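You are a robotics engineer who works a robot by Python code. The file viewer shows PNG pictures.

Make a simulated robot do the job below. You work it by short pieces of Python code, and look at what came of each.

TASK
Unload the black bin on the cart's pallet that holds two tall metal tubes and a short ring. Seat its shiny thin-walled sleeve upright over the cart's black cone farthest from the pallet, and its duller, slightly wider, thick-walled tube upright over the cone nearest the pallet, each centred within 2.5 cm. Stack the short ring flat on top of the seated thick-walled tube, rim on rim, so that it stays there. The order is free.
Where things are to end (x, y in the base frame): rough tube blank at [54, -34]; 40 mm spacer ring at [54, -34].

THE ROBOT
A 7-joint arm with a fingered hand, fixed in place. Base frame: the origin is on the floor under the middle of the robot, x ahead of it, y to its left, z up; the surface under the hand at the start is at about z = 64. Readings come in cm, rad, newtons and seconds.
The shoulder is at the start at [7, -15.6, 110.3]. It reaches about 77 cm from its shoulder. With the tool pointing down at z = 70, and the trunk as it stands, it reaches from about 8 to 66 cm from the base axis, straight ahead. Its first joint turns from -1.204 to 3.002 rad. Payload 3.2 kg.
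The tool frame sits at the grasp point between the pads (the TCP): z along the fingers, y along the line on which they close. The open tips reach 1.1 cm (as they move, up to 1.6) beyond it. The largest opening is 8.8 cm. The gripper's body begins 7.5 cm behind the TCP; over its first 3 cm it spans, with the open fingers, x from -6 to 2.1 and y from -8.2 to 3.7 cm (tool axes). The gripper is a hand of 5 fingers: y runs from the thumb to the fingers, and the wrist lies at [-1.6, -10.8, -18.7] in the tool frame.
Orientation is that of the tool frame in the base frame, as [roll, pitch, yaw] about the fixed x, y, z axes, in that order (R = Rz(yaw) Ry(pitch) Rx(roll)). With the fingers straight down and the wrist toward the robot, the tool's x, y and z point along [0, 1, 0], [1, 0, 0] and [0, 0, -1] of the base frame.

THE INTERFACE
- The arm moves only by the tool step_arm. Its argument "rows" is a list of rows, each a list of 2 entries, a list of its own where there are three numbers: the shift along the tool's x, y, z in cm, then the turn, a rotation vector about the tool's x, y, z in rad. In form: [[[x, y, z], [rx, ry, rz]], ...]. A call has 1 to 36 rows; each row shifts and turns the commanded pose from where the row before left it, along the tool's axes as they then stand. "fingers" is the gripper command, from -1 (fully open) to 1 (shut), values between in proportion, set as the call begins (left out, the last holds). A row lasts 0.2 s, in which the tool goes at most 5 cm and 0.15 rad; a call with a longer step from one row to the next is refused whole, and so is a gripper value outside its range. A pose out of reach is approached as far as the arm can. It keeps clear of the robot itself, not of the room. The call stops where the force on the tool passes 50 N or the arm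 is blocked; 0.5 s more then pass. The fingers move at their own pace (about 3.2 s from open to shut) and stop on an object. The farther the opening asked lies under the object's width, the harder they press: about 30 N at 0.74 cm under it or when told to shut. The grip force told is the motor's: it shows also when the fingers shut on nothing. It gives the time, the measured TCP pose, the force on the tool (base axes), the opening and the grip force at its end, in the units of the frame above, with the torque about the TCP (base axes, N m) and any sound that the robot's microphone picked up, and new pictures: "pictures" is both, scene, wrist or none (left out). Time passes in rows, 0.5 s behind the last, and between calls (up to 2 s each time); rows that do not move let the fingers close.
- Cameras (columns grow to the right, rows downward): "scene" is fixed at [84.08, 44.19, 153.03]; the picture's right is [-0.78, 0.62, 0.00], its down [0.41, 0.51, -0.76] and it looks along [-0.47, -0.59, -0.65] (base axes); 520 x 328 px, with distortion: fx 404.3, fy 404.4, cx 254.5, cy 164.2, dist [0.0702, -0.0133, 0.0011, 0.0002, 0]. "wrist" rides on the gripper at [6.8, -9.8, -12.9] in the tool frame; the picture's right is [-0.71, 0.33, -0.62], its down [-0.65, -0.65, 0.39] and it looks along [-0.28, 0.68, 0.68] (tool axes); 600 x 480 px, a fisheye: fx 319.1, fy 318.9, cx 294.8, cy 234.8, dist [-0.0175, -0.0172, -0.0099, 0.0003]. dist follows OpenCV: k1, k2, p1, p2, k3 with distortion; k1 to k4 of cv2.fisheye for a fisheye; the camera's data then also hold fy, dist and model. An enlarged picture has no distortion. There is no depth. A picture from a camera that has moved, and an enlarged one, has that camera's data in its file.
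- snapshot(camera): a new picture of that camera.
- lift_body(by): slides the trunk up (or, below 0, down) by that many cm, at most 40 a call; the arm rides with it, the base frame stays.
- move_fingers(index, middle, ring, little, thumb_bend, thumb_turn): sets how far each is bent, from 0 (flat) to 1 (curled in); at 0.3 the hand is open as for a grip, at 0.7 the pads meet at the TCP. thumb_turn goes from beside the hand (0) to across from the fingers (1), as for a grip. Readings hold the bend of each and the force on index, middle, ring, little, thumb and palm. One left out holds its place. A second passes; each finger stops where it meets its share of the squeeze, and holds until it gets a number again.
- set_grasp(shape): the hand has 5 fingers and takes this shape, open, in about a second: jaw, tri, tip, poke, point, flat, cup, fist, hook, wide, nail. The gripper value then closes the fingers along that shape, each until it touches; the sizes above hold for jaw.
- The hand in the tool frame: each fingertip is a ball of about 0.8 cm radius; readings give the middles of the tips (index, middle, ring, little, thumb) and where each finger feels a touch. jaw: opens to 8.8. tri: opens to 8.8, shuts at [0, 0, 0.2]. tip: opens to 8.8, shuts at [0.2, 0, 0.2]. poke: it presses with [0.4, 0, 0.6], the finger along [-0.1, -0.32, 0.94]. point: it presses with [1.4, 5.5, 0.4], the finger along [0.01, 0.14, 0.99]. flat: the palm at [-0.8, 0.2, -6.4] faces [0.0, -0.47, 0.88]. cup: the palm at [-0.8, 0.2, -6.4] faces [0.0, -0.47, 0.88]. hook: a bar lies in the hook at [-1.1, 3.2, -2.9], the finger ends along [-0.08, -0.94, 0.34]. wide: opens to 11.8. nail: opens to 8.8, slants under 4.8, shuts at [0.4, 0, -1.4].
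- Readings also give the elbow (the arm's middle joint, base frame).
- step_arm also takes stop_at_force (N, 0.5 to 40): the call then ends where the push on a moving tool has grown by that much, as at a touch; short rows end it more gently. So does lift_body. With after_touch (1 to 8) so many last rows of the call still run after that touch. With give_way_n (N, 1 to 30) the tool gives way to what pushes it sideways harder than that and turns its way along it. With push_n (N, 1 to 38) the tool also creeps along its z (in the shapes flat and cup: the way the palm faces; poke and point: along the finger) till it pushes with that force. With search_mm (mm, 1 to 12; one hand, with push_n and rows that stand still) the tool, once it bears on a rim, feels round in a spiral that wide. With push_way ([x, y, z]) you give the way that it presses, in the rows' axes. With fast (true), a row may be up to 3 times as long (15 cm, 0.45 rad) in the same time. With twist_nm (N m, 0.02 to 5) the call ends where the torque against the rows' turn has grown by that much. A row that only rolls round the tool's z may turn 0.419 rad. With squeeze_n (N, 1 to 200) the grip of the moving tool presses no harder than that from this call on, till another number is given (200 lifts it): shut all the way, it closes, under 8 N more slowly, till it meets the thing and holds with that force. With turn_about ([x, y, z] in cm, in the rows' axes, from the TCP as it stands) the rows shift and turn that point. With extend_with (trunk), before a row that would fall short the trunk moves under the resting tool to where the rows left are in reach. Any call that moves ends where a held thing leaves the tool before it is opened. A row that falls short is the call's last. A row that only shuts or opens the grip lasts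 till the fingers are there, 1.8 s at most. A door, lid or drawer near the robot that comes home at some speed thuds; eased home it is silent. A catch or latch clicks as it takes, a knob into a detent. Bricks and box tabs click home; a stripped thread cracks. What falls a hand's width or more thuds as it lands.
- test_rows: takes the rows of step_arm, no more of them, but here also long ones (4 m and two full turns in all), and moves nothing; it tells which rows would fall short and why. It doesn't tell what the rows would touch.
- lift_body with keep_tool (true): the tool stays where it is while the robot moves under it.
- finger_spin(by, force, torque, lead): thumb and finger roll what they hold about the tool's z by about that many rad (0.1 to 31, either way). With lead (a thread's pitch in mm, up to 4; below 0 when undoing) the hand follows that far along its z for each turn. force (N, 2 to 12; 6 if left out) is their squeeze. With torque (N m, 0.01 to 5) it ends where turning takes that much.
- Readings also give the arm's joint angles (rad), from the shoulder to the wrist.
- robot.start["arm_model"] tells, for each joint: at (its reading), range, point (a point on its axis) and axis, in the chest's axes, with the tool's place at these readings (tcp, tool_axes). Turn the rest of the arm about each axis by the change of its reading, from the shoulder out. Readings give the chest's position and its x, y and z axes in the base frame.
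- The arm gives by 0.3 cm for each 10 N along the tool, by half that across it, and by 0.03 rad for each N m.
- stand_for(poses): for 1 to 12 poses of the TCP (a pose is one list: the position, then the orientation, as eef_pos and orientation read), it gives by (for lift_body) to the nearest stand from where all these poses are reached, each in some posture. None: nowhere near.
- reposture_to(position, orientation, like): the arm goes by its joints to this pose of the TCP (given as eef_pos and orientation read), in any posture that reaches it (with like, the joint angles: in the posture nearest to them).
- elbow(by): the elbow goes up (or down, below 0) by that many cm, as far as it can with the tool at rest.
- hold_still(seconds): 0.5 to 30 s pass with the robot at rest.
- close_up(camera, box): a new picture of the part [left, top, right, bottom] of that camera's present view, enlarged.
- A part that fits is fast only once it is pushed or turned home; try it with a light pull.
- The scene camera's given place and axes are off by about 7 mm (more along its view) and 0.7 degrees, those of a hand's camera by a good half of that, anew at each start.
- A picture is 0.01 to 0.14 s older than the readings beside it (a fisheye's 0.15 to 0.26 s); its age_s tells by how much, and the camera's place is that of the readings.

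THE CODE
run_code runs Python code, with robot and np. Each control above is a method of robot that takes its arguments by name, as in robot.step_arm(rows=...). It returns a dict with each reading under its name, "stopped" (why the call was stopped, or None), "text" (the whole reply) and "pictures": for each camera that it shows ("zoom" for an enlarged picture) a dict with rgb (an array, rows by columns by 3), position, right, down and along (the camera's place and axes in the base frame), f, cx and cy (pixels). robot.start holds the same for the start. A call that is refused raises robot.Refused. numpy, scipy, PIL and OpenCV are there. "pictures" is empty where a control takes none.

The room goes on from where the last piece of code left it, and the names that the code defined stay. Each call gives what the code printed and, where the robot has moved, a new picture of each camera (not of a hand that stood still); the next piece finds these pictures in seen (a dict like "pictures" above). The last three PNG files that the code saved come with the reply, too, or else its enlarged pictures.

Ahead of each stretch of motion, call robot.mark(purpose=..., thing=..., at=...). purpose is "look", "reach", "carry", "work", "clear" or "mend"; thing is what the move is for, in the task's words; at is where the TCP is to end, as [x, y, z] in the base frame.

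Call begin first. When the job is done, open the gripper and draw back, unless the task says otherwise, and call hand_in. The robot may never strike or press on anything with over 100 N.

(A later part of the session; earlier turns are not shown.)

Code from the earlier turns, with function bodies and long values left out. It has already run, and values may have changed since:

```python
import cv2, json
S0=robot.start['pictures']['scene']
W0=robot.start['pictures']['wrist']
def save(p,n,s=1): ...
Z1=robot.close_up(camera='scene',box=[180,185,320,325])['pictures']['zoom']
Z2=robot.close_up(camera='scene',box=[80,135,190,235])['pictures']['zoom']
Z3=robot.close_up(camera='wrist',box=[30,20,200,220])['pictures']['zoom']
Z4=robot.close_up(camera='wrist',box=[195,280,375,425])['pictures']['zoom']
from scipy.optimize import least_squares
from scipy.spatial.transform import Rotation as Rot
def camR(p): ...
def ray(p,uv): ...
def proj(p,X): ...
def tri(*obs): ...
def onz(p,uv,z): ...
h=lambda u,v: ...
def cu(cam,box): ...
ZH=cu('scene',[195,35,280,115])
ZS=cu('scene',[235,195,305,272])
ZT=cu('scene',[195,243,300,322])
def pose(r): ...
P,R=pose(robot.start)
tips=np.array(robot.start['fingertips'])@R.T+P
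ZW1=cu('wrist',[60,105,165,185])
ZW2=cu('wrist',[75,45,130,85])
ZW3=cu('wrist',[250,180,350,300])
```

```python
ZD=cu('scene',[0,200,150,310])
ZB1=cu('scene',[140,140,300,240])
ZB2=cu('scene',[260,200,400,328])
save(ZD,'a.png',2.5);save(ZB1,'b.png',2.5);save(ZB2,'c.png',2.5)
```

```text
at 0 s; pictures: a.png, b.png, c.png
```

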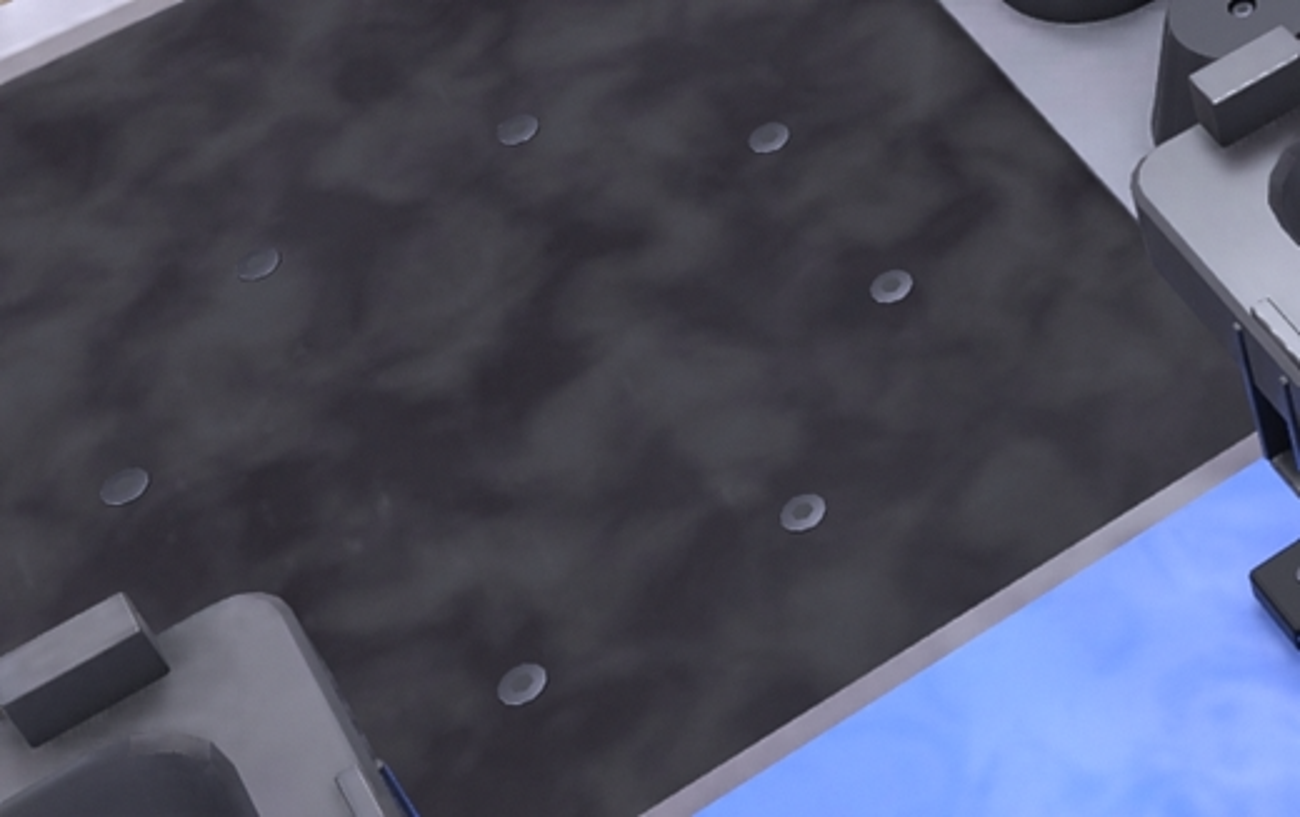

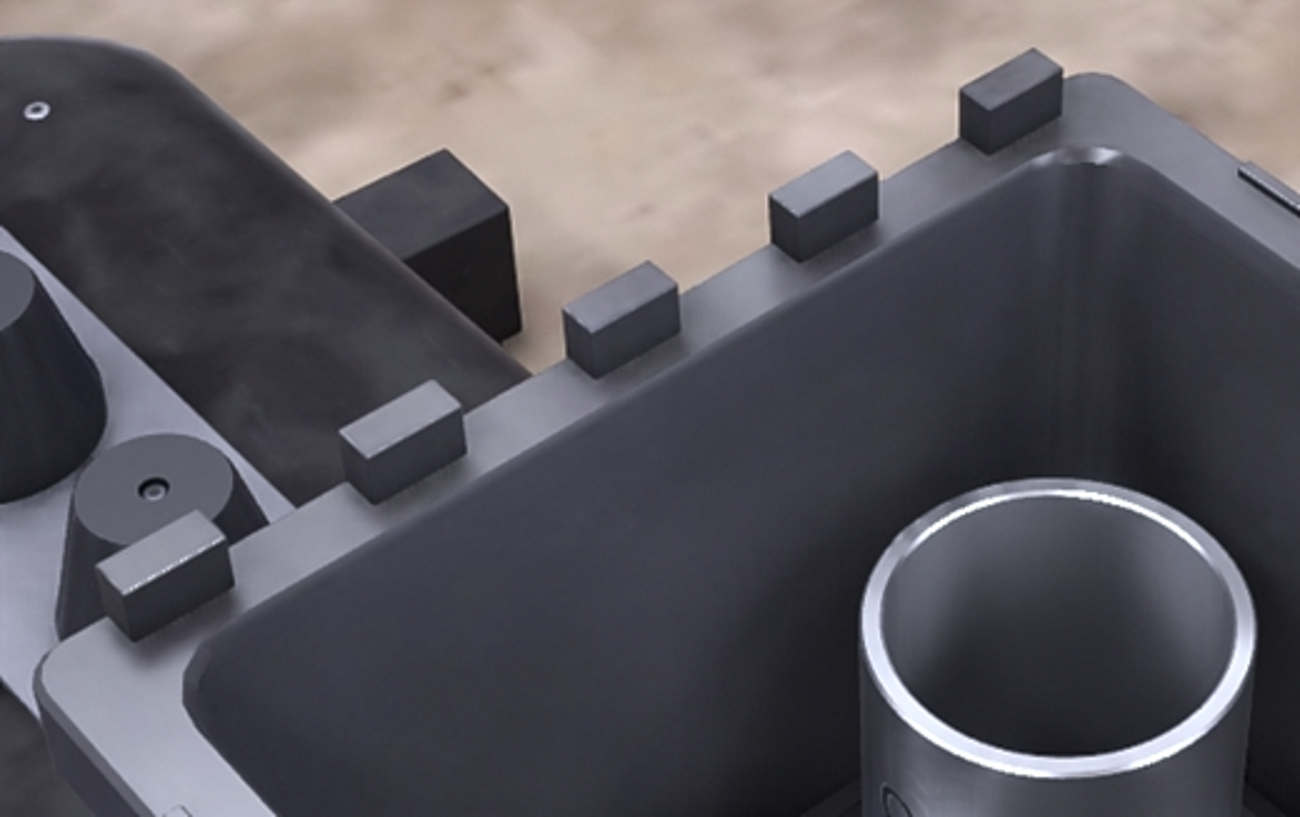

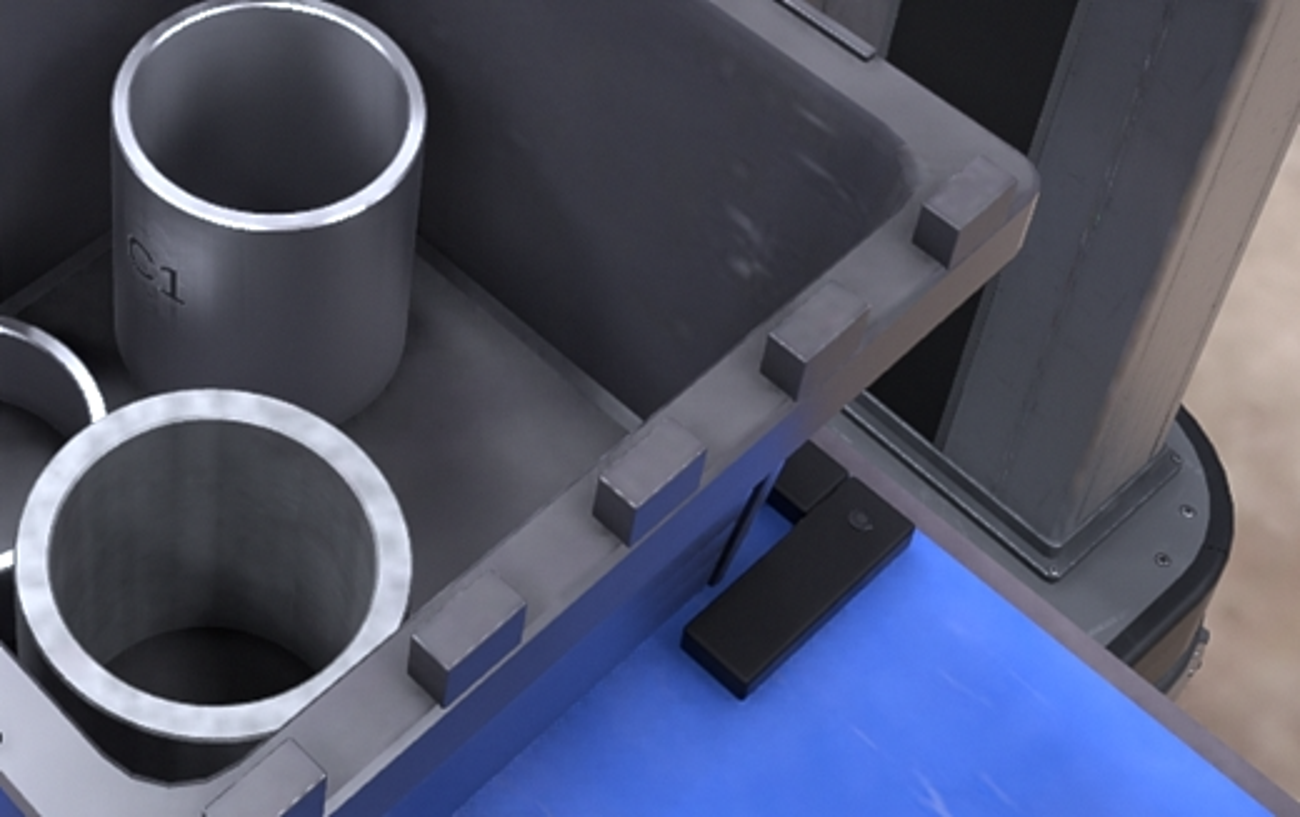

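```python
q=lambda u,v,s=2.5:((u+.5)/s-.5,(v+.5)/s-.5)
for z in (S0,Z1,Z2,ZH,ZS,ZT,ZD,ZB1,ZB2): z['cam']='s'
for z in (W0,Z3,Z4,ZW1,ZW2,ZW3): z['cam']='w'
CAL={'s':np.zeros(6),'w':np.zeros(6)}
def cor(p,cal=None):
    c=(cal or CAL)[p['cam']]
    R0=camR(p);U,_,Vt=np.linalg.svd(R0);R0=U@Vt
    R1=R0@Rot.from_rotvec(c[3:]).as_matrix()
    o=dict(p);o['position']=p['position']+R0@c[:3];o['right'],o['down'],o['along']=R1.T
    return o
PTS={'coneN':[(ZB1,q(154,489)),(Z4,h(490,374))],
'coneF':[(Z2,(188.5,65)),(Z4,h(1026,744))],
'scrC':[(ZB1,q(37,110)),(Z4,h(875,1107))],
'd1':[(ZD,q(522,684)),(ZW3,h(392,399))],'d2':[(ZD,q(803,512)),(ZW3,h(259,671))],'d3':[(ZD,q(891,286)),(ZW3,h(379,1066))],
'l1a':[(ZB1,q(989,111)),(ZW1,h(902,1075))],'l1b':[(ZB1,q(960,90)),(ZW1,h(998,1150))],
'l2a':[(ZB1,q(878,174)),(ZW1,h(1128,881))],'b2':[(ZB1,q(878,216)),(ZW1,h(1089,950))],
'l3a':[(ZB2,q(706,448)),(Z3,h(325,388))],'l3b':[(ZB2,q(599,477)),(Z3,h(456,440))],
'l4a':[(ZB2,q(526,603)),(Z3,h(538,435))],'l4b':[(ZB2,q(411,636)),(Z3,h(629,475))],'b4':[(ZB2,q(408,675)),(Z3,h(631,516))],
'l5a':[(ZB2,q(326,775)),(Z3,h(683,465))],'l5b':[(ZB2,q(291,740)),(Z3,h(710,491))]}
KNOWN=[(ZH,q(483,716),tips[0],.1),(ZH,q(420,705),tips[1],.12),(ZH,q(334,522),tips[3],.1),(ZH,q(843,553),tips[4],.1),
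 (ZW3,h(625,412),tips[0],.1),(ZW3,h(780,590),tips[1],.1)]
LEVEL=[['coneN','coneF'],['d1','d2','d3'],['l1a','l1b','l2a','l3a','l3b','l4a','l4b','l5a','l5b'],['b2','b4']]
def perp(p,uv,X):
    d=ray(p,uv)[0];v=X-p['position'];return v-d*(v@d)
def bundle():
    names=list(PTS)
    x0=np.r_[CAL['s'],CAL['w'],np.concatenate([tri(*[(cor(p),uv) for p,uv in PTS[n]])[0] for n in names])]
    def f(x):
        cal={'s':x[:6],'w':x[6:12]};X=dict(zip(names,x[12:].reshape(-1,3)));r=[];cache={}
        def C(p):
            if id(p) not in cache: cache[id(p)]=cor(p,cal)
            return cache[id(p)]
        r+=list(x[:6]/[.6,.6,1,.01,.01,.01]);r+=list(x[6:12]/[.35,.35,.45,.006,.006,.006])
        for n in names:
            for p,uv in PTS[n]: r+=list(perp(C(p),uv,X[n])/.08)
        for p,uv,K,s in KNOWN: r+=list(perp(C(p),uv,K)/s)
        for g in LEVEL:
            zs=np.array([X[n][2] for n in g]);r+=list((zs-zs.mean())/.06)
        return np.array(r)
    s=least_squares(f,x0,loss='soft_l1',f_scale=2)
    CAL['s'],CAL['w']=s.x[:6],s.x[6:12]
    sd=np.sqrt(np.diag(np.linalg.inv(s.jac.T@s.jac)))
    print('cost',s.cost,CAL,sd[:12])
    out={}
    for i,n in enumerate(names):
        out[n]=s.x[12+3*i:15+3*i];print(n,out[n],sd[12+3*i:15+3*i],tri(*[(cor(p),uv) for p,uv in PTS[n]])[1])
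    print([round(np.linalg.norm(perp(cor(p),uv,K)),2) for p,uv,K,s_ in KNOWN])
    return out
XP=bundle()
```

```text
cost 6.872015676544276 {'s': array([ 0.331,  0.04 , -0.307, -0.001,  0.013,  0.003]), 'w': array([ 0.447, -0.167, -0.275, -0.006,  0.005, -0.005])} [0.416 0.289 0.703 0.003 0.005 0.004 0.106 0.112 0.202 0.004 0.004 0.003]
coneN [ 54.412 -33.017  71.717] [0.202 0.271 0.386] [0.01 0.01]
coneF [ 55.822 -59.192  71.719] [0.273 0.525 0.393] [0.02 0.02]
scrC [ 44.784 -62.465  64.715] [0.276 0.639 0.528] [0.01 0.01]
d1 [ 85.314 -27.301  64.457] [0.42  0.309 0.443] [0. 0.]
d2 [ 75.462 -27.899  64.46 ] [0.342 0.281 0.441] [0. 0.]
d3 [ 68.932 -35.272  64.461] [0.303 0.313 0.442] [0. 0.]
l1a [41.172 -5.107 99.53 ] [0.109 0.125 0.125] [0.01 0.01]
l1b [41.192 -6.256 99.523] [0.106 0.119 0.125] [0.02 0.02]
l2a [44.961 -4.936 99.533] [0.111 0.127 0.124] [0.03 0.03]
b2 [44.915 -4.978 98.041] [0.112 0.127 0.137] [0.01 0.01]
l3a [50.175 24.217 99.538] [0.221 0.343 0.133] [0.01 0.01]
l3b [52.795 23.189 99.554] [0.223 0.336 0.132] [0.01 0.01]
l4a [56.542 24.459 99.537] [0.241 0.349 0.132] [0.01 0.01]
l4b [59.151 23.438 99.54 ] [0.248 0.344 0.131] [0.02 0.02]
b4 [59.185 23.514 98.024] [0.249 0.345 0.142] [0.02 0.02]
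l5a [62.885 24.736 99.549] [0.27  0.359 0.132] [0.03 0.03]
l5b [62.993 23.595 99.549] [0.267 0.35  0.131] [0.04 0.04]
[np.float64(0.13), np.float64(0.06), np.float64(0.08), np.float64(0.13), np.float64(0.07), np.float64(0.07)]
at 0 s; pictures: none, as the robot has not moved
```

```python
def circ(c,r,n=120,ax=None):
    a=np.linspace(0,2*np.pi,n,endpoint=False)
    pts=np.c_[r*np.cos(a),r*np.sin(a),0*a]
    if ax is not None:
        ax=np.array(ax)/np.linalg.norm(ax);v=np.cross([0,0,1],ax)
        if np.linalg.norm(v)>1e-9: pts=Rot.from_rotvec(v/np.linalg.norm(v)*np.arccos(ax[2])).apply(pts)
    return np.array(c)+pts
def fitc(obs,x0,fixz=None,fixr=None):
    obs=[(cor(p),np.array(uv)) for p,uv in obs]
    def f(x):
        z=x[2] if fixz is None else fixz; r=x[3] if fixr is None else fixr
        return np.concatenate([np.linalg.norm(onz(p,uv,z)[:,:2]-x[:2],axis=1)-r for p,uv in obs])
    s=least_squares(f,x0,loss='soft_l1',f_scale=.03)
    x=s.x.copy()
    if fixz is not None:x[2]=fixz
    if fixr is not None:x[3]=fixr
    return x,round(float(np.std(s.fun)),3)
Q=lambda L,s=2.5:[q(u,v,s) for u,v in L]
sl_in=fitc([(ZS,Q([(650,61),(420,228),(888,235),(655,404),(500,103),(820,117)])),(ZW1,Q([(310,417),(831,780),(545,974),(2,620),(185,870),(640,960),(700,548)],2))],[46.6,3.4,91,4.4])
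th_in=fitc([(ZT,Q([(797,229),(535,460),(1064,460),(800,696),(622,632),(972,640)])),(ZW2,Q([(345,254),(140,390),(950,944),(1155,800),(700,345)],2))],[58,14.7,91,4.4])
rg_in=fitc([(ZT,Q([(380,79),(146,250),(602,230),(380,466),(472,446)])),(ZW1,Q([(890,455),(730,535),(1195,645),(880,779),(1060,828)],2))],[59,3.3,84,4.4])
print(sl_in,th_in,rg_in)
print('sl out',fitc([(ZS,Q([(645,38),(393,235),(916,245),(655,436)])),(ZW1,Q([(290,378),(877,790),(540,1013)],2))],sl_in[0]))
print('th out',fitc([(ZT,Q([(797,180),(475,465),(1125,465),(800,756)])),(ZW2,Q([(265,167),(990,1022)],2))],th_in[0]))
print('rg out',fitc([(ZT,Q([(380,53),(124,225),(626,215),(380,492)])),(ZW1,Q([(880,428),(704,512),(1050,852)],2))],rg_in[0]))
def zfor(p,uv,c,r):
    zs=np.arange(60,100,.02);o=[]
    pc=cor(p);d=ray(pc,uv)[0]
    X=pc['position']+d*((zs-pc['position'][2])/d[2])[:,None]
    e=np.linalg.norm(X[:,:2]-c[:2],axis=1)-r
    return zs[np.where(e[1:]*e[:-1]<0)[0]]
print('floor',zfor(ZT,q(790,567),th_in[0],th_in[0][3]),zfor(ZT,q(390,193),rg_in[0],rg_in[0][3]),zfor(ZW1,h(350,844),sl_in[0],sl_in[0][3]))
print('bin inner rim',onz(cor(ZB1),Q([(220,632),(600,400),(1030,160),(1130,155),(1295,262),(190,715),(270,810)]),98.03))
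print(onz(cor(ZB2),Q([(720,10),(890,130),(905,205),(640,425),(290,722),(110,765),(10,655)]),98.03))
print('floor edges',onz(cor(ZS),Q([(200,560),(390,435),(905,440),(1275,742)]),79.6),onz(cor(ZW1),Q([(765,315),(900,425)],2),79.6),onz(cor(Z3),Q([(430,940),(620,888)],2),79.6))
print('cone top',fitc([(Z4,Q([(977,735),(1074,755),(1020,665),(1032,826)],2)),(Z2,[(158.5,68),(218,63),(188,47.5),(188,84)])],[55.8,-59.2,71.7,2.5]))
print('cone base',fitc([(Z4,Q([(819,735),(850,840),(905,874),(838,665)],2)),(Z2,[(157,118),(200,146),(247,112),(170,138)])],[55.8,-59.2,65,4]))
```

```text
(array([46.282,  3.878, 91.376,  4.355]), 0.051) (array([57.898, 15.115, 91.357,  4.35 ]), 0.009) (array([58.684,  3.632, 84.369,  4.362]), 0.024)
sl out (array([46.257,  3.911, 91.332,  4.983]), 0.031)
th out (array([57.892, 15.126, 91.357,  5.362]), 0.019)
rg out (array([58.684,  3.611, 84.432,  4.912]), 0.021)
floor [80.6  95.04] [80.58 92.6 ] [80.66 93.62]
bin inner rim [[64.987 -3.127 98.03 ]
 [54.221 -3.911 98.03 ]
 [40.441 -4.262 98.03 ]
 [38.279 -2.792 98.03 ]
 [37.823  2.903 98.03 ]
 [66.693 -1.442 98.03 ]
 [66.674  1.892 98.03 ]]
[[37.579 13.699 98.03 ]
 [37.37  19.796 98.03 ]
 [39.181 21.781 98.03 ]
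 [49.998 22.152 98.03 ]
 [62.091 22.682 98.03 ]
 [65.911 20.933 98.03 ]
 [66.041 17.35  98.03 ]]
floor edges [[52.597 -2.731 79.6  ]
 [47.431 -2.853 79.6  ]
 [38.856  4.215 79.6  ]
 [38.346 14.567 79.6  ]] [[65.477 13.49  79.6  ]
 [65.732 10.204 79.6  ]] [[45.364 21.176 79.6  ]
 [55.159 21.499 79.6  ]]
cone top (array([ 55.853, -59.267,  71.637,   2.717]), 0.087)
cone base (array([ 55.931, -59.169,  65.226,   4.337]), 0.142)
at 0 s; pictures: none, as the robot has not moved
```

```python
def Rtool(psi,tilt=0,roll=0):
    # psi: heading of tool y in base (deg); tilt>0: fingers lean forward (z toward +heading); roll about tool y
    R0=Rot.from_euler('xyz',[np.pi,0,np.pi/2+np.radians(psi)])
    return (R0*Rot.from_rotvec([-np.radians(tilt),0,0])*Rot.from_rotvec([0,np.radians(roll),0])).as_matrix()
def eul(R): return Rot.from_matrix(R).as_euler('xyz').tolist()
def sf(*ps):
    r=robot.stand_for(poses=[list(map(float,p))+eul(R) for p,R in ps]);return r['text']
for name,p,ps in [('sleeve',[46.3,3.9,89.7],[0,20,35,45]),('sleeve up',[46.3,3.9,111],[0,35]),('thick',[57.9,15.1,89.7],[-20,0,20,45]),('thick up',[57.9,15.1,111],[0,20,45]),('coneF',[55.85,-59.2,74.4],[-20,-30,-40,-50,-60]),('coneF up',[55.85,-59.2,84],[-40,-50]),('coneN',[54.4,-33.1,74.4],[-20,0,20]),('ring',[58.7,3.6,82.5],[-20,0,20])]:
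    for s in ps: print(name,s,sf((p,Rtool(s))))
```

```text
sleeve 0 by: 0.0
sleeve 20 by: 0.0
sleeve 35 by: 0.0
sleeve 45 by: 0.0
sleeve up 0 by: 0.0
sleeve up 35 by: 0.0
thick -20 by: 0.0
thick 0 by: 0.0
thick 20 by: 0.0
thick 45 by: 0.0
thick up 0 by: 10.0
thick up 20 by: 10.0
thick up 45 by: 10.0
coneF -20 by: None
coneF -30 by: None
coneF -40 by: None
coneF -50 by: None
coneF -60 by: None
coneF up -40 by: None
coneF up -50 by: None
coneN -20 by: 0.0
coneN 0 by: -10.0
coneN 20 by: -10.0
ring -20 by: -10.0
ring 0 by: -10.0
ring 20 by: -10.0
at 0 s; pictures: scene, wrist
```

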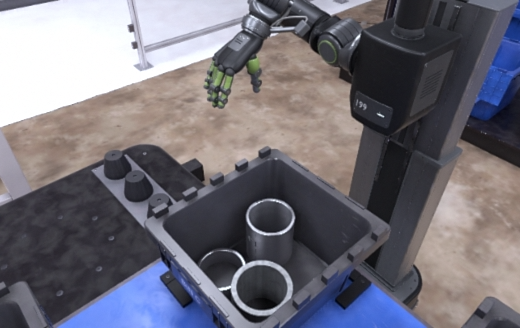

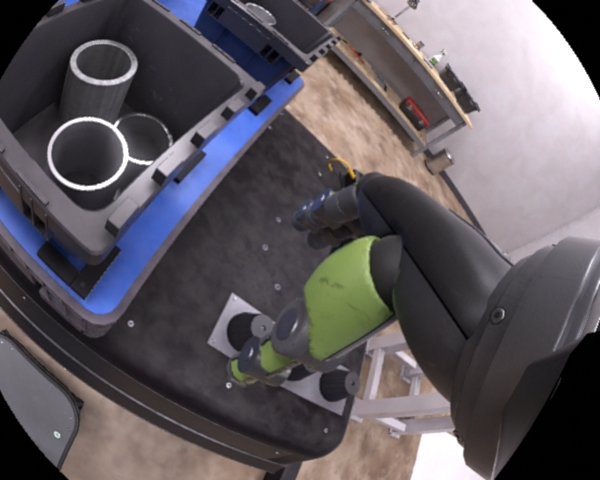

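```python
AM=robot.start['arm_model']
JP=np.array(AM['point']);JA=np.array(AM['axis']);JA/=np.linalg.norm(JA,axis=1)[:,None];J0=np.array(AM['at']);JR=np.array(AM['range'])
def fk(qj,chest=(-0.18,-0.17,110.21),allp=False):
    Rm=np.eye(3);t=np.zeros(3);pts=[]
    for i in range(7):
        pts.append(Rm@JP[i]+t+chest)
        Ri=Rot.from_rotvec(JA[i]*(qj[i]-J0[i])).as_matrix()
        t=t+Rm@(JP[i]-Ri@JP[i]);Rm=Rm@Ri
    p=Rm@np.array(AM['tcp'])+t+chest;Rt=Rm@np.array(AM['tool_axes']).T
    return (p,Rt,np.array(pts)) if allp else (p,Rt)
for e in [0.035,.1,.2,.3,.4,.5,.6,.8]:
    qj=J0.copy();qj[3]=e;p,Rt,pts=fk(qj,allp=True);print(e,np.linalg.norm(pts[5]-pts[1]),pts[1])
for s in [-30,-40,-50,-60]:
  for t in [0,3,5,8,10,15,20]:
    R_=Rtool(s,t);w=np.array([55.85,-59.2,74.4])+R_@[-1.6,-10.8,-18.7]
    print(s,t,round(np.hypot(w[0]-6.81,w[1]+15.58),1),round(w[2],1),sf(([55.85,-59.2,74.4],R_)))
```

```text
0.035 55.18305136739238 [  6.81 -15.58 110.26]
0.1 55.30577097859202 [  6.81 -15.58 110.26]
0.2 55.38156625820162 [  6.81 -15.58 110.26]
0.3 55.320241973379 [  6.81 -15.58 110.26]
0.4 55.121955756484276 [  6.81 -15.58 110.26]
0.5 54.787217429934394 [  6.81 -15.58 110.26]
0.6 54.31688812439109 [  6.81 -15.58 110.26]
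0.8 52.97464831002039 [  6.81 -15.58 110.26]
-30 0 55.5 93.1 by: None
-30 3 54.6 92.5 by: None
-30 5 54.0 92.1 by: None
-30 8 53.1 91.4 by: None
-30 10 52.5 90.9 by: -20.0
-30 15 51.2 89.7 by: -20.0
-30 20 50.0 88.3 by: -20.0
-40 0 54.9 93.1 by: None
-40 3 54.0 92.5 by: None
-40 5 53.3 92.1 by: None
-40 8 52.4 91.4 by: -20.0
-40 10 51.8 90.9 by: -20.0
-40 15 50.5 89.7 by: -20.0
-40 20 49.2 88.3 by: -20.0
-50 0 54.7 93.1 by: None
-50 3 53.8 92.5 by: None
-50 5 53.1 92.1 by: None
-50 8 52.2 91.4 by: -20.0
-50 10 51.7 90.9 by: -20.0
-50 15 50.3 89.7 by: -20.0
-50 20 49.0 88.3 by: -20.0
-60 0 54.9 93.1 by: None
-60 3 54.0 92.5 by: None
-60 5 53.4 92.1 by: None
-60 8 52.6 91.4 by: -20.0
-60 10 52.0 90.9 by: -20.0
-60 15 50.7 89.7 by: -20.0
-60 20 49.6 88.3 by: -20.0
at 0 s; pictures: scene, wrist
```

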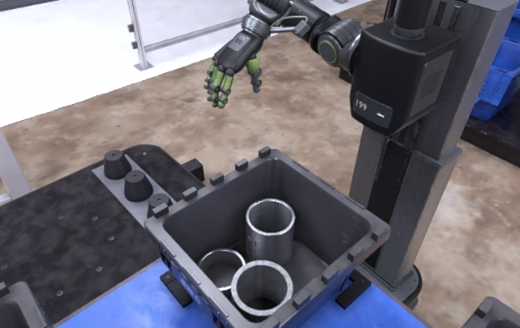

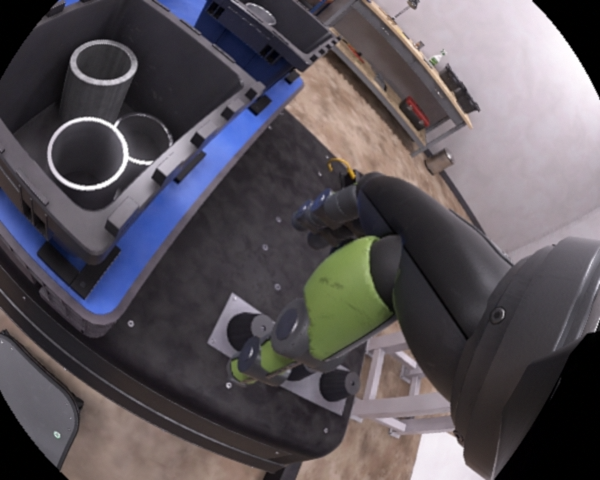

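```python
robot.mark(purpose='reach',thing='shiny thin-walled sleeve',at=[46.0,4.2,89.3])
r=robot.set_grasp(shape='wide');print(r['text'])
def cu(cam,box):
    z=robot.close_up(camera=cam,box=box)['pictures']['zoom'];z['cam']=cam[0];return z
ZH2=cu('scene',[195,35,280,115]);ZH3=cu('scene',[200,0,330,85]);ZH4=cu('wrist',[200,170,420,420])
save(ZH2,'a.png',2.5);save(ZH3,'b.png',2.5);save(ZH4,'c.png',2)
P,R=pose(r);tipsW=np.array(r['fingertips'])@R.T+P
print(proj(cor(ZH2),tipsW)*2.5+.75);print(proj(cor(ZH4),tipsW)*2+.5)
print(proj(cor(ZH3),[P+R@[6.8,-9.8,-12.9],P+R@[-1.6,-10.8,-18.7]])*2.5+.75)
```

```text
clock: 0.9
eef_pos: [38.85, -16.21, 107.08]
orientation: [-3.142, -0.001, 1.573]
wrist_force: [-0.1, -0.2, 0.6]
moment: [-0.02, -0.01, -0.03]
gripper_width: 11.65
finger_force: 0.1
shape: wide
bend: [0.2, 0.21, 0.21, 0.11, 0.0, 0.97]
finger forces: [0.0, 0.0, 0.0, 0.1, 0.0, 0.1]
fingertips: [[0.96, 6.37, -1.06], [-0.99, 6.64, -0.49], [-2.8, 6.36, -0.93], [-4.81, 5.77, -2.7], [-0.1, -6.71, -0.42]]
joint angles: [2.943, 1.426, 0.822, 2.379, 1.618, 1.482, -2.231]
elbow: [9.95, -40.12, 115.4]
trunk travel left (down, up): [-72.9, 11.1]
chest position: [-0.18, -0.17, 110.21]
chest axes: [[1.0, -0.0001, -0.0001], [0.0001, 1.0, 0.0015], [0.0001, -0.0015, 1.0]]
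[[426.279 705.535]
 [361.372 693.386]
 [321.076 633.132]
 [283.741 508.662]
 [895.229 506.077]]
[[ 613.054  144.549]
 [ 672.568  227.813]
 [ 757.205  297.342]
 [ 911.128  360.331]
 [ 272.128 1012.775]]
[[962.579 352.054]
 [735.694 -64.937]]
at 1 s; pictures: scene, wrist, a.png, b.png, c.png
```

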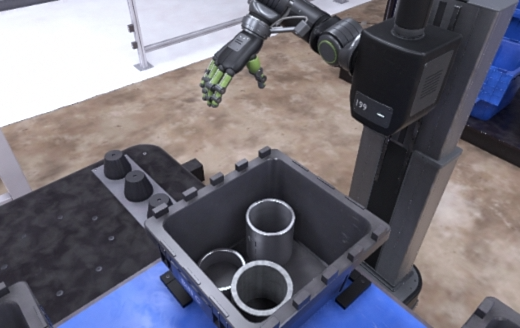

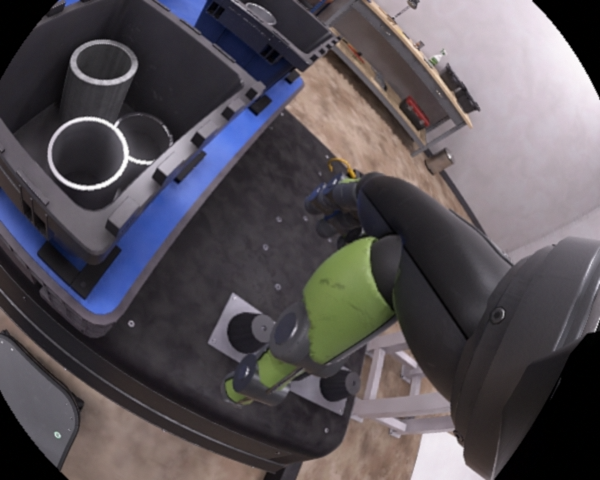

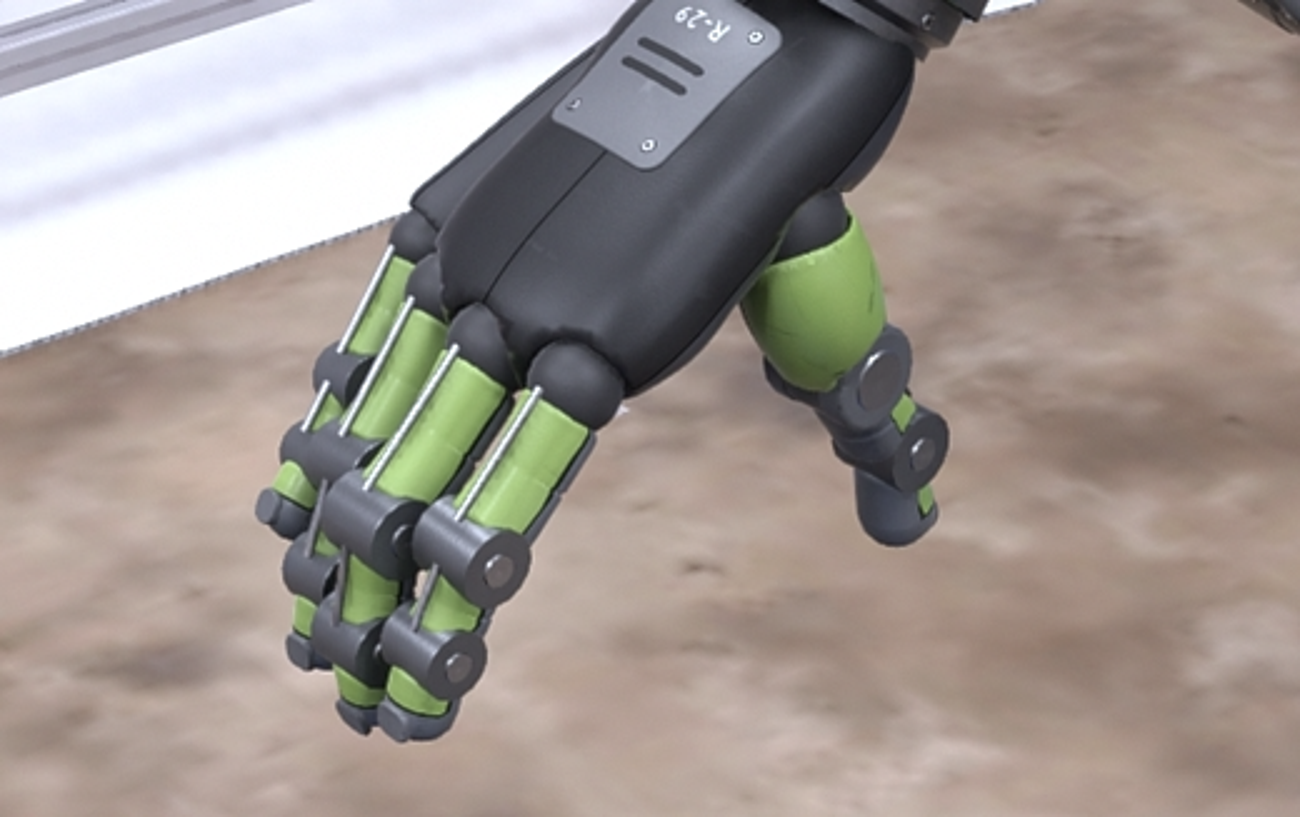

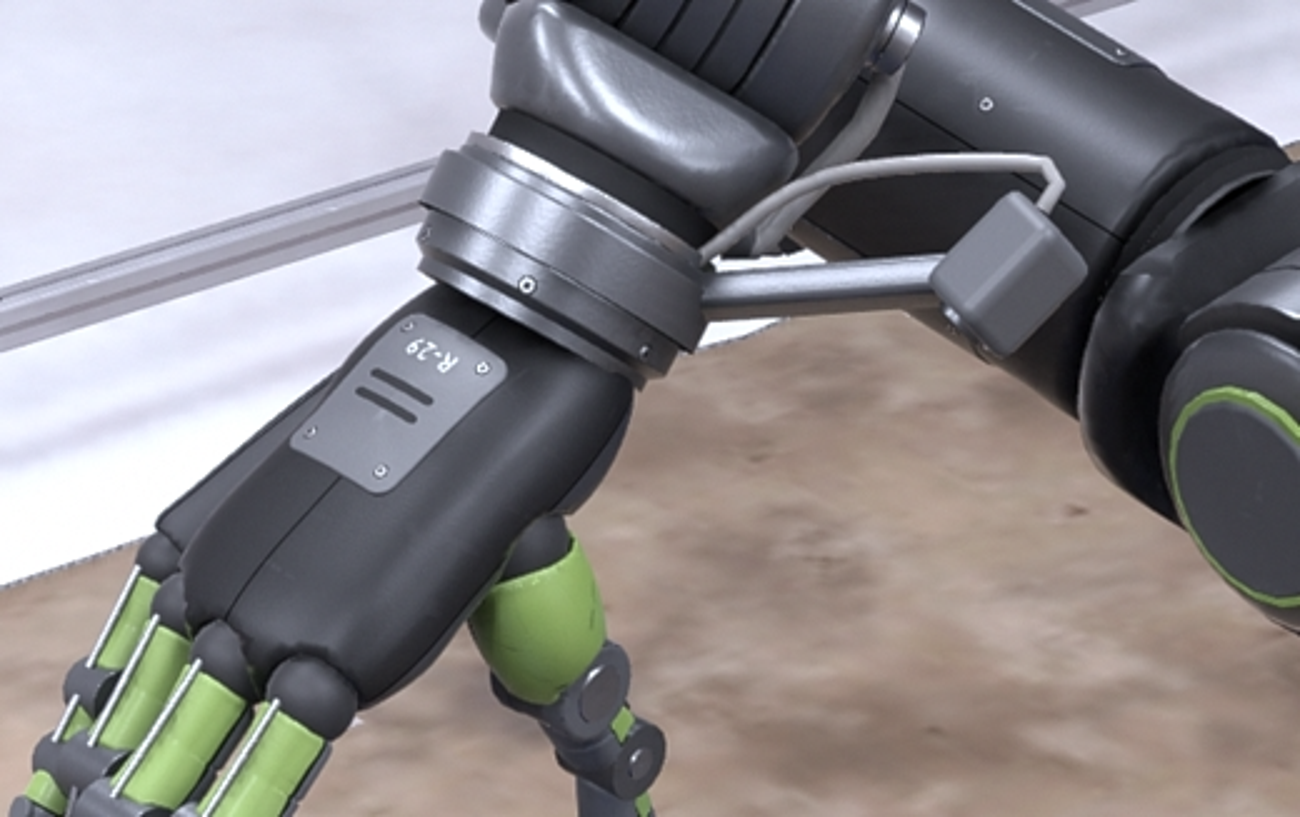

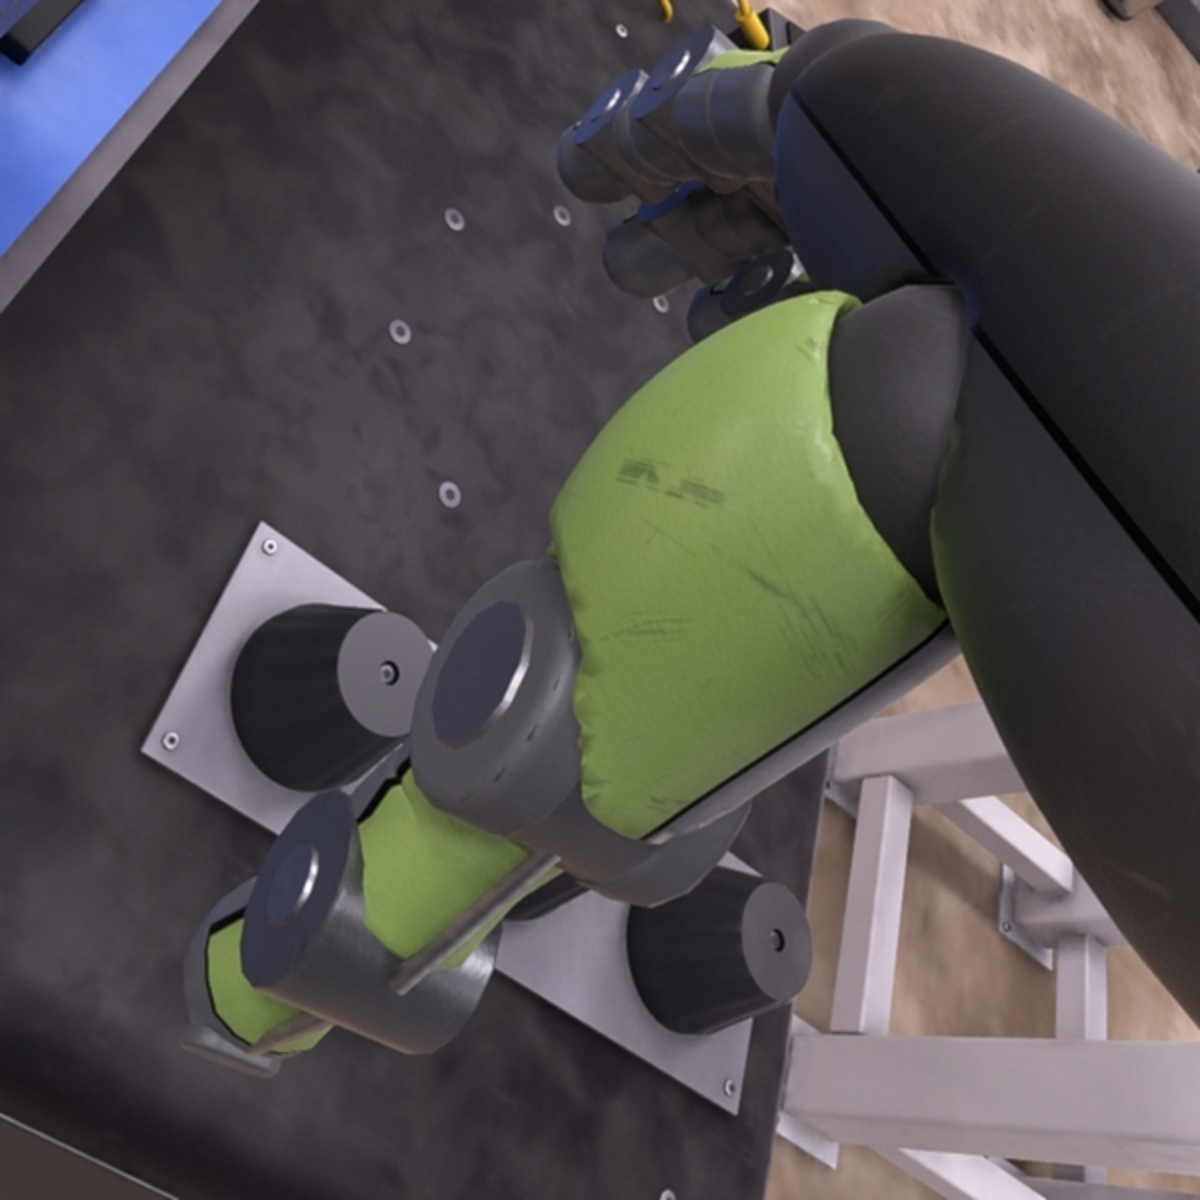

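```python
P0,R0=pose(robot.start)
def tt(o1,o2,P,R):
    X,e=tri((cor(o1[0]),o1[1]),(cor(o2[0]),o2[1]));return (X-P)@R,e
print('jaw')
for n,a,b in [('iPIP',(ZH,q(553,580)),(ZW3,h(795,200))),('iDIP',(ZH,q(523,677)),(ZW3,h(625,293))),('tMCP',(ZH,q(870,388)),(Z4,h(623,348))),('tIP',(ZH,q(874,497)),(Z4,h(385,538)))]: print(n,tt(a,b,P0,R0))
print('wide')
for n,a,b in [('iPIP',(ZH2,q(499,569)),(ZH4,h(670,68))),('iDIP',(ZH2,q(458,667)),(ZH4,h(604,105))),('tMCP',(ZH2,q(884,378)),(ZH4,h(478,672))),('tIP',(ZH2,q(923,455)),(ZH4,h(288,884)))]: print(n,tt(a,b,P,R))
def onx(p,uv,x,P,R):
    pc=cor(p);o=(pc['position']-P)@R;d=ray(pc,uv)[0]@R;return o+d*(x-o[0])/d[0]
print('iMCP',onx(ZH2,q(575,385),1.3,P,R),'tCMC',onx(ZH2,q(795,235),0.3,P,R))
print('ring centre',onx(ZH3,q(560,262),-1.6,P,R),'cam centre',onx(ZH3,q(1010,275),7.4,P,R))
print('scale px/cm',ZH3['f']*2.5/np.dot(P+R@[-1.6,-7.5,-14]-cor(ZH3)['position'],cor(ZH3)['along']))
p_,R_,pts=fk(J0,allp=True);print((pts-p_)@R_)
```

```text
jaw
iPIP (array([ 1.875,  3.755, -3.277]), array([0.05, 0.05]))
iDIP (array([ 1.741,  4.494, -1.286]), array([0.04, 0.04]))
tMCP (array([ 1.595, -4.545, -4.62 ]), array([0.01, 0.01]))
tIP (array([ 1.093, -5.157, -1.641]), array([0.04, 0.04]))
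wide
iPIP (array([ 1.833,  4.946, -3.916]), array([0.15, 0.15]))
iDIP (array([ 1.649,  5.904, -1.966]), array([0.15, 0.15]))
tMCP (array([ 1.685, -4.834, -4.83 ]), array([0.02, 0.02]))
tIP (array([ 1.296, -6.266, -2.421]), array([0., 0.]))
iMCP [ 1.3    2.693 -7.035] tCMC [ 0.3   -3.582 -7.861]
ring centre [ -1.6    -6.186 -12.982] cam centre [  7.4   -10.357 -14.547]
scale px/cm 47.740241724933185
[[  7.146 -31.79   -3.118]
 [  0.586 -31.799  -3.117]
 [ -6.786 -31.598  -4.165]
 [-23.706 -28.849  -8.248]
 [-17.812 -21.911 -12.566]
 [ -1.626 -10.778 -18.68 ]
 [ -1.623  -7.469 -14.289]]
at 1 s; pictures: none, as the robot has not moved
```

```python
from scipy.spatial import cKDTree
BA=np.radians(2.35);BC=np.array([52.0,9.15]);RB=np.array([[np.cos(BA),-np.sin(BA)],[np.sin(BA),np.cos(BA)]])
tob=lambda X:(np.atleast_2d(X)[:,:2]-BC)@RB
print(tob(onz(cor(ZB1),Q([(220,632),(600,400),(1030,160),(1130,155),(1295,262),(190,715),(270,810)]),98.03)))
print(tob(onz(cor(ZB2),Q([(720,10),(890,130),(905,205),(640,425),(290,722),(110,765),(10,655)]),98.03)))
print(tob(onz(cor(ZS),Q([(200,560),(390,435),(905,440),(1275,742)]),80.6)),tob(onz(cor(ZW1),Q([(765,315),(900,425)],2),80.6)),tob(onz(cor(Z3),Q([(430,940),(620,888)],2),80.6)))
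def rrect(a,b,rc,step=.25):
    L=[]
    for s in (1,-1):
        t=np.arange(-a+rc,a-rc,step);L.append(np.c_[t,0*t+s*b]);t=np.arange(-b+rc,b-rc,step);L.append(np.c_[0*t+s*a,t])
        for s2 in (1,-1):
            t=np.linspace(0,np.pi/2,20);L.append(np.c_[s*(a-rc+rc*np.cos(t)),s2*(b-rc+rc*np.sin(t))])
    return np.vstack(L)@RB.T+BC
def mkbin(a0=12.9,b0=11.6,a1=14.15,b1=12.9):
    L=[]
    for z in np.arange(80.6,98.1,.25):
        u=(z-80.6)/17.4;xy=rrect(a0+(a1-a0)*u,b0+(b1-b0)*u,2.3);L.append(np.c_[xy,np.full(len(xy),z)])
    for w in np.arange(0,2.6,.3):
        xy=rrect(a1+w,b1+w,2.3);L.append(np.c_[xy,np.full(len(xy),98.2)])
    for s in(1,-1):
        for w in (13.8,14.4,15):
            t=np.arange(-14.2,14.2,.25);xy=np.c_[t,0*t+s*w]@RB.T+BC;L.append(np.c_[xy,np.full(len(xy),99.55)])
    return cKDTree(np.vstack(L))
BIN=mkbin()
def caps(a,b,r1,r2=None,n=6):
    r2=r1 if r2 is None else r2
    return [(np.array(a)+(np.array(b)-np.array(a))*u,r1+(r2-r1)*u) for u in np.linspace(0,1,n)]
def handmodel(t):
    t=np.array(t);M={}
    mcp=[(1.3,2.5,-7),(-.9,2.7,-7.1),(-3,2.5,-7),(-5,2.1,-7.6)]
    for i,n in enumerate(['idx','mid','rng','lit']):
        m=(np.array(mcp[i])*.45+t[i]*.55)+[0,.3,-.2]
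        M[n]=caps(mcp[i],m,1.1,.95)+caps(m,t[i],.95,.85)
    tm=np.array([.2,-4.8+(t[4][1]+6.7)*.3,-4.7])
    M['thumb']=caps((.3,-3.6,-7.9),tm,1.6,1.4)+caps(tm,t[4],1.2,.95)
    M['palm']=sum([caps((x,1.8,-7.5),(-1.6+(x+1.6)*.55,-4.6,-11),1.5,2.1) for x in (1,-.8,-2.6,-4.6)],[])
    ax=np.array([0,-.6,-.8]);e1=np.array([1,0,0]);e2=np.cross(ax,e1);c=np.array([-1.6,-6.4,-12.9])
    M['wring']=[(c+ax*s+2.9*(e1*np.cos(a)+e2*np.sin(a)),.5) for s in (-.8,0,.8) for a in np.linspace(0,6.28,24)]
    M['wrist']=caps(c+ax*3.5,(-1.6,-10.8,-18.7),3.6,4.3)
    M['cam']=caps((6.9,-10,-13.2),(7.3,-10.9,-14.1),1.2,1.8)+caps((1,-7.5,-12.5),(7,-10.4,-13.7),.7)
    return {k:(np.array([a for a,b in v],float),np.array([b for a,b in v])) for k,v in M.items()}
WT=r['fingertips'];HW=handmodel(WT)
def clear(P,R,H=HW):
    return {k:round(float((BIN.query(c@R.T+P)[0]-rr).min()),1) for k,(c,rr) in H.items()}
SL=np.array([46.27,3.9,91.45]);TH=np.array([57.9,15.12,91.45]);RG=np.array([58.68,3.62,84.5])
def gpose(c,psi,tilt,roll,dx=.5,dy=0,depth=1.7):
    R0=Rtool(psi);return np.array(c)+R0@[dx,dy,depth],Rtool(psi,tilt,roll)
print('little finger z for roll +8',(Rtool(0,0,8)@[-4.5,4,-1.75]))
for psi in (20,30,40,50):
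  for tilt,roll in ((8,0),(8,6)):
    print(psi,tilt,roll,clear(*gpose(SL,psi,tilt,roll)))
for psi in (-20,-10,0,10,20,30,40,50,60):
    print('thick',psi,clear(*gpose(TH,psi,0,6,depth=1.2)))
```

```text
[[ 12.473 -12.799]
 [  1.684 -13.141]
 [-12.1   -12.927]
 [-14.199 -11.369]
 [-14.421  -5.661]
 [ 14.246 -11.185]
 [ 14.364  -7.854]]
[[-14.223   5.137]
 [-14.182  11.237]
 [-12.29   13.146]
 [ -1.467  13.073]
 [ 10.637  13.107]
 [ 14.382  11.202]
 [ 14.365   7.618]]
[[  0.561 -11.271]
 [ -4.535 -11.182]
 [-12.701  -3.869]
 [-12.784   6.355]] [[12.732  3.255]
 [12.849  0.043]] [[-6.566 11.552]
 [ 2.995 11.476]]
little finger z for roll +8 [ 4.    -4.7    1.107]
20 8 0 {'idx': 7.9, 'mid': 6.8, 'rng': 4.8, 'lit': 2.8, 'thumb': 0.1, 'palm': 0.8, 'wring': 0.3, 'wrist': 2.3, 'cam': 2.2}
20 8 6 {'idx': 8.1, 'mid': 6.1, 'rng': 4.1, 'lit': 2.0, 'thumb': 0.1, 'palm': 0.7, 'wring': 0.1, 'wrist': 1.7, 'cam': 2.2}
30 8 0 {'idx': 7.5, 'mid': 7.1, 'rng': 5.2, 'lit': 3.2, 'thumb': 0.5, 'palm': 1.1, 'wring': 0.4, 'wrist': 1.8, 'cam': 2.2}
30 8 6 {'idx': 7.9, 'mid': 6.5, 'rng': 4.5, 'lit': 2.6, 'thumb': 0.5, 'palm': 0.1, 'wring': 0.0, 'wrist': 1.0, 'cam': 2.2}
40 8 0 {'idx': 7.1, 'mid': 7.4, 'rng': 5.6, 'lit': 3.8, 'thumb': 1.1, 'palm': 0.6, 'wring': 0.2, 'wrist': 1.2, 'cam': 2.2}
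40 8 6 {'idx': 7.6, 'mid': 6.8, 'rng': 5.1, 'lit': 3.2, 'thumb': 1.1, 'palm': -0.3, 'wring': -0.3, 'wrist': 0.7, 'cam': 2.3}
50 8 0 {'idx': 6.7, 'mid': 7.7, 'rng': 6.1, 'lit': 4.5, 'thumb': 1.6, 'palm': 0.3, 'wring': -0.3, 'wrist': 1.0, 'cam': 2.3}
50 8 6 {'idx': 7.2, 'mid': 7.2, 'rng': 5.7, 'lit': 4.0, 'thumb': 1.6, 'palm': -0.5, 'wring': -0.3, 'wrist': 0.7, 'cam': 2.0}
thick -20 {'idx': 0.3, 'mid': 0.7, 'rng': 1.7, 'lit': 3.1, 'thumb': 2.8, 'palm': 4.5, 'wring': 4.9, 'wrist': 6.0, 'cam': 3.4}
thick -10 {'idx': 0.2, 'mid': 0.3, 'rng': 0.9, 'lit': 2.1, 'thumb': 3.9, 'palm': 4.6, 'wring': 6.0, 'wrist': 7.2, 'cam': 3.4}
thick 0 {'idx': 0.3, 'mid': 0.0, 'rng': 0.4, 'lit': 1.2, 'thumb': 5.0, 'palm': 4.7, 'wring': 7.0, 'wrist': 8.5, 'cam': 3.7}
thick 10 {'idx': 0.5, 'mid': -0.0, 'rng': 0.0, 'lit': 0.4, 'thumb': 6.0, 'palm': 4.0, 'wring': 8.0, 'wrist': 9.7, 'cam': 4.5}
thick 20 {'idx': 1.0, 'mid': 0.1, 'rng': -0.1, 'lit': -0.1, 'thumb': 6.7, 'palm': 3.3, 'wring': 9.0, 'wrist': 10.8, 'cam': 5.9}
thick 30 {'idx': 1.7, 'mid': 0.5, 'rng': -0.1, 'lit': -0.5, 'thumb': 7.3, 'palm': 2.6, 'wring': 9.9, 'wrist': 10.6, 'cam': 7.5}
thick 40 {'idx': 0.9, 'mid': 1.0, 'rng': 0.2, 'lit': -0.6, 'thumb': 7.8, 'palm': 2.1, 'wring': 9.4, 'wrist': 9.6, 'cam': 8.6}
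thick 50 {'idx': 0.2, 'mid': 1.2, 'rng': 0.6, 'lit': -0.5, 'thumb': 8.2, 'palm': 1.6, 'wring': 8.3, 'wrist': 8.9, 'cam': 9.0}
thick 60 {'idx': -0.3, 'mid': 0.5, 'rng': 1.2, 'lit': -0.2, 'thumb': 8.3, 'palm': 1.4, 'wring': 7.2, 'wrist': 8.4, 'cam': 9.6}
at 1 s; pictures: none, as the robot has not moved
```

```python
def rows_between(poses,P,R):
    rows=[]
    for p,Rn in poses:
        rows.append([(R.T@(np.array(p)-P)).tolist(),Rot.from_matrix(R.T@Rn).as_rotvec().tolist()]);P,R=np.array(p,float),Rn
    return rows
for t in (0,2,4,6,8):
  for dz in (18,):
    rr=robot.test_rows(rows=rows_between([([50,-45,100],Rtool(-35,t)),([55.85,-59.2,74.6+dz],Rtool(-50,t))],P,R))
    print(t,dz,rr['text'])
print(rr.keys())
```

```text
0 18 every row is in reach
fingertips at the last pose, as now bent (base frame): [[60.6, -63.5, 93.8], [59.2, -64.9, 93.2], [57.7, -65.9, 93.6], [55.8, -66.7, 95.5], [51.5, -54.1, 93.1]]
2 18 every row is in reach
fingertips at the last pose, as now bent (base frame): [[60.5, -63.5, 94.1], [59.2, -64.9, 93.5], [57.7, -65.9, 93.9], [55.7, -66.6, 95.7], [51.4, -54.0, 92.9]]
4 18 every row is in reach
fingertips at the last pose, as now bent (base frame): [[60.5, -63.4, 94.3], [59.2, -64.8, 93.7], [57.7, -65.8, 94.1], [55.7, -66.6, 95.9], [51.4, -54.0, 92.7]]
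6 18 every row is in reach
fingertips at the last pose, as now bent (base frame): [[60.5, -63.4, 94.5], [59.2, -64.8, 93.9], [57.6, -65.8, 94.3], [55.6, -66.5, 96.1], [51.4, -54.0, 92.4]]
8 18 every row is in reach
fingertips at the last pose, as now bent (base frame): [[60.4, -63.3, 94.7], [59.1, -64.8, 94.2], [57.6, -65.7, 94.5], [55.5, -66.4, 96.3], [51.5, -54.1, 92.2]]
dict_keys(['stopped', 'text', 'every row is in reach', 'fingertips at the last pose, as now bent (base frame)', 'pictures'])
at 1 s; pictures: scene, wrist
```

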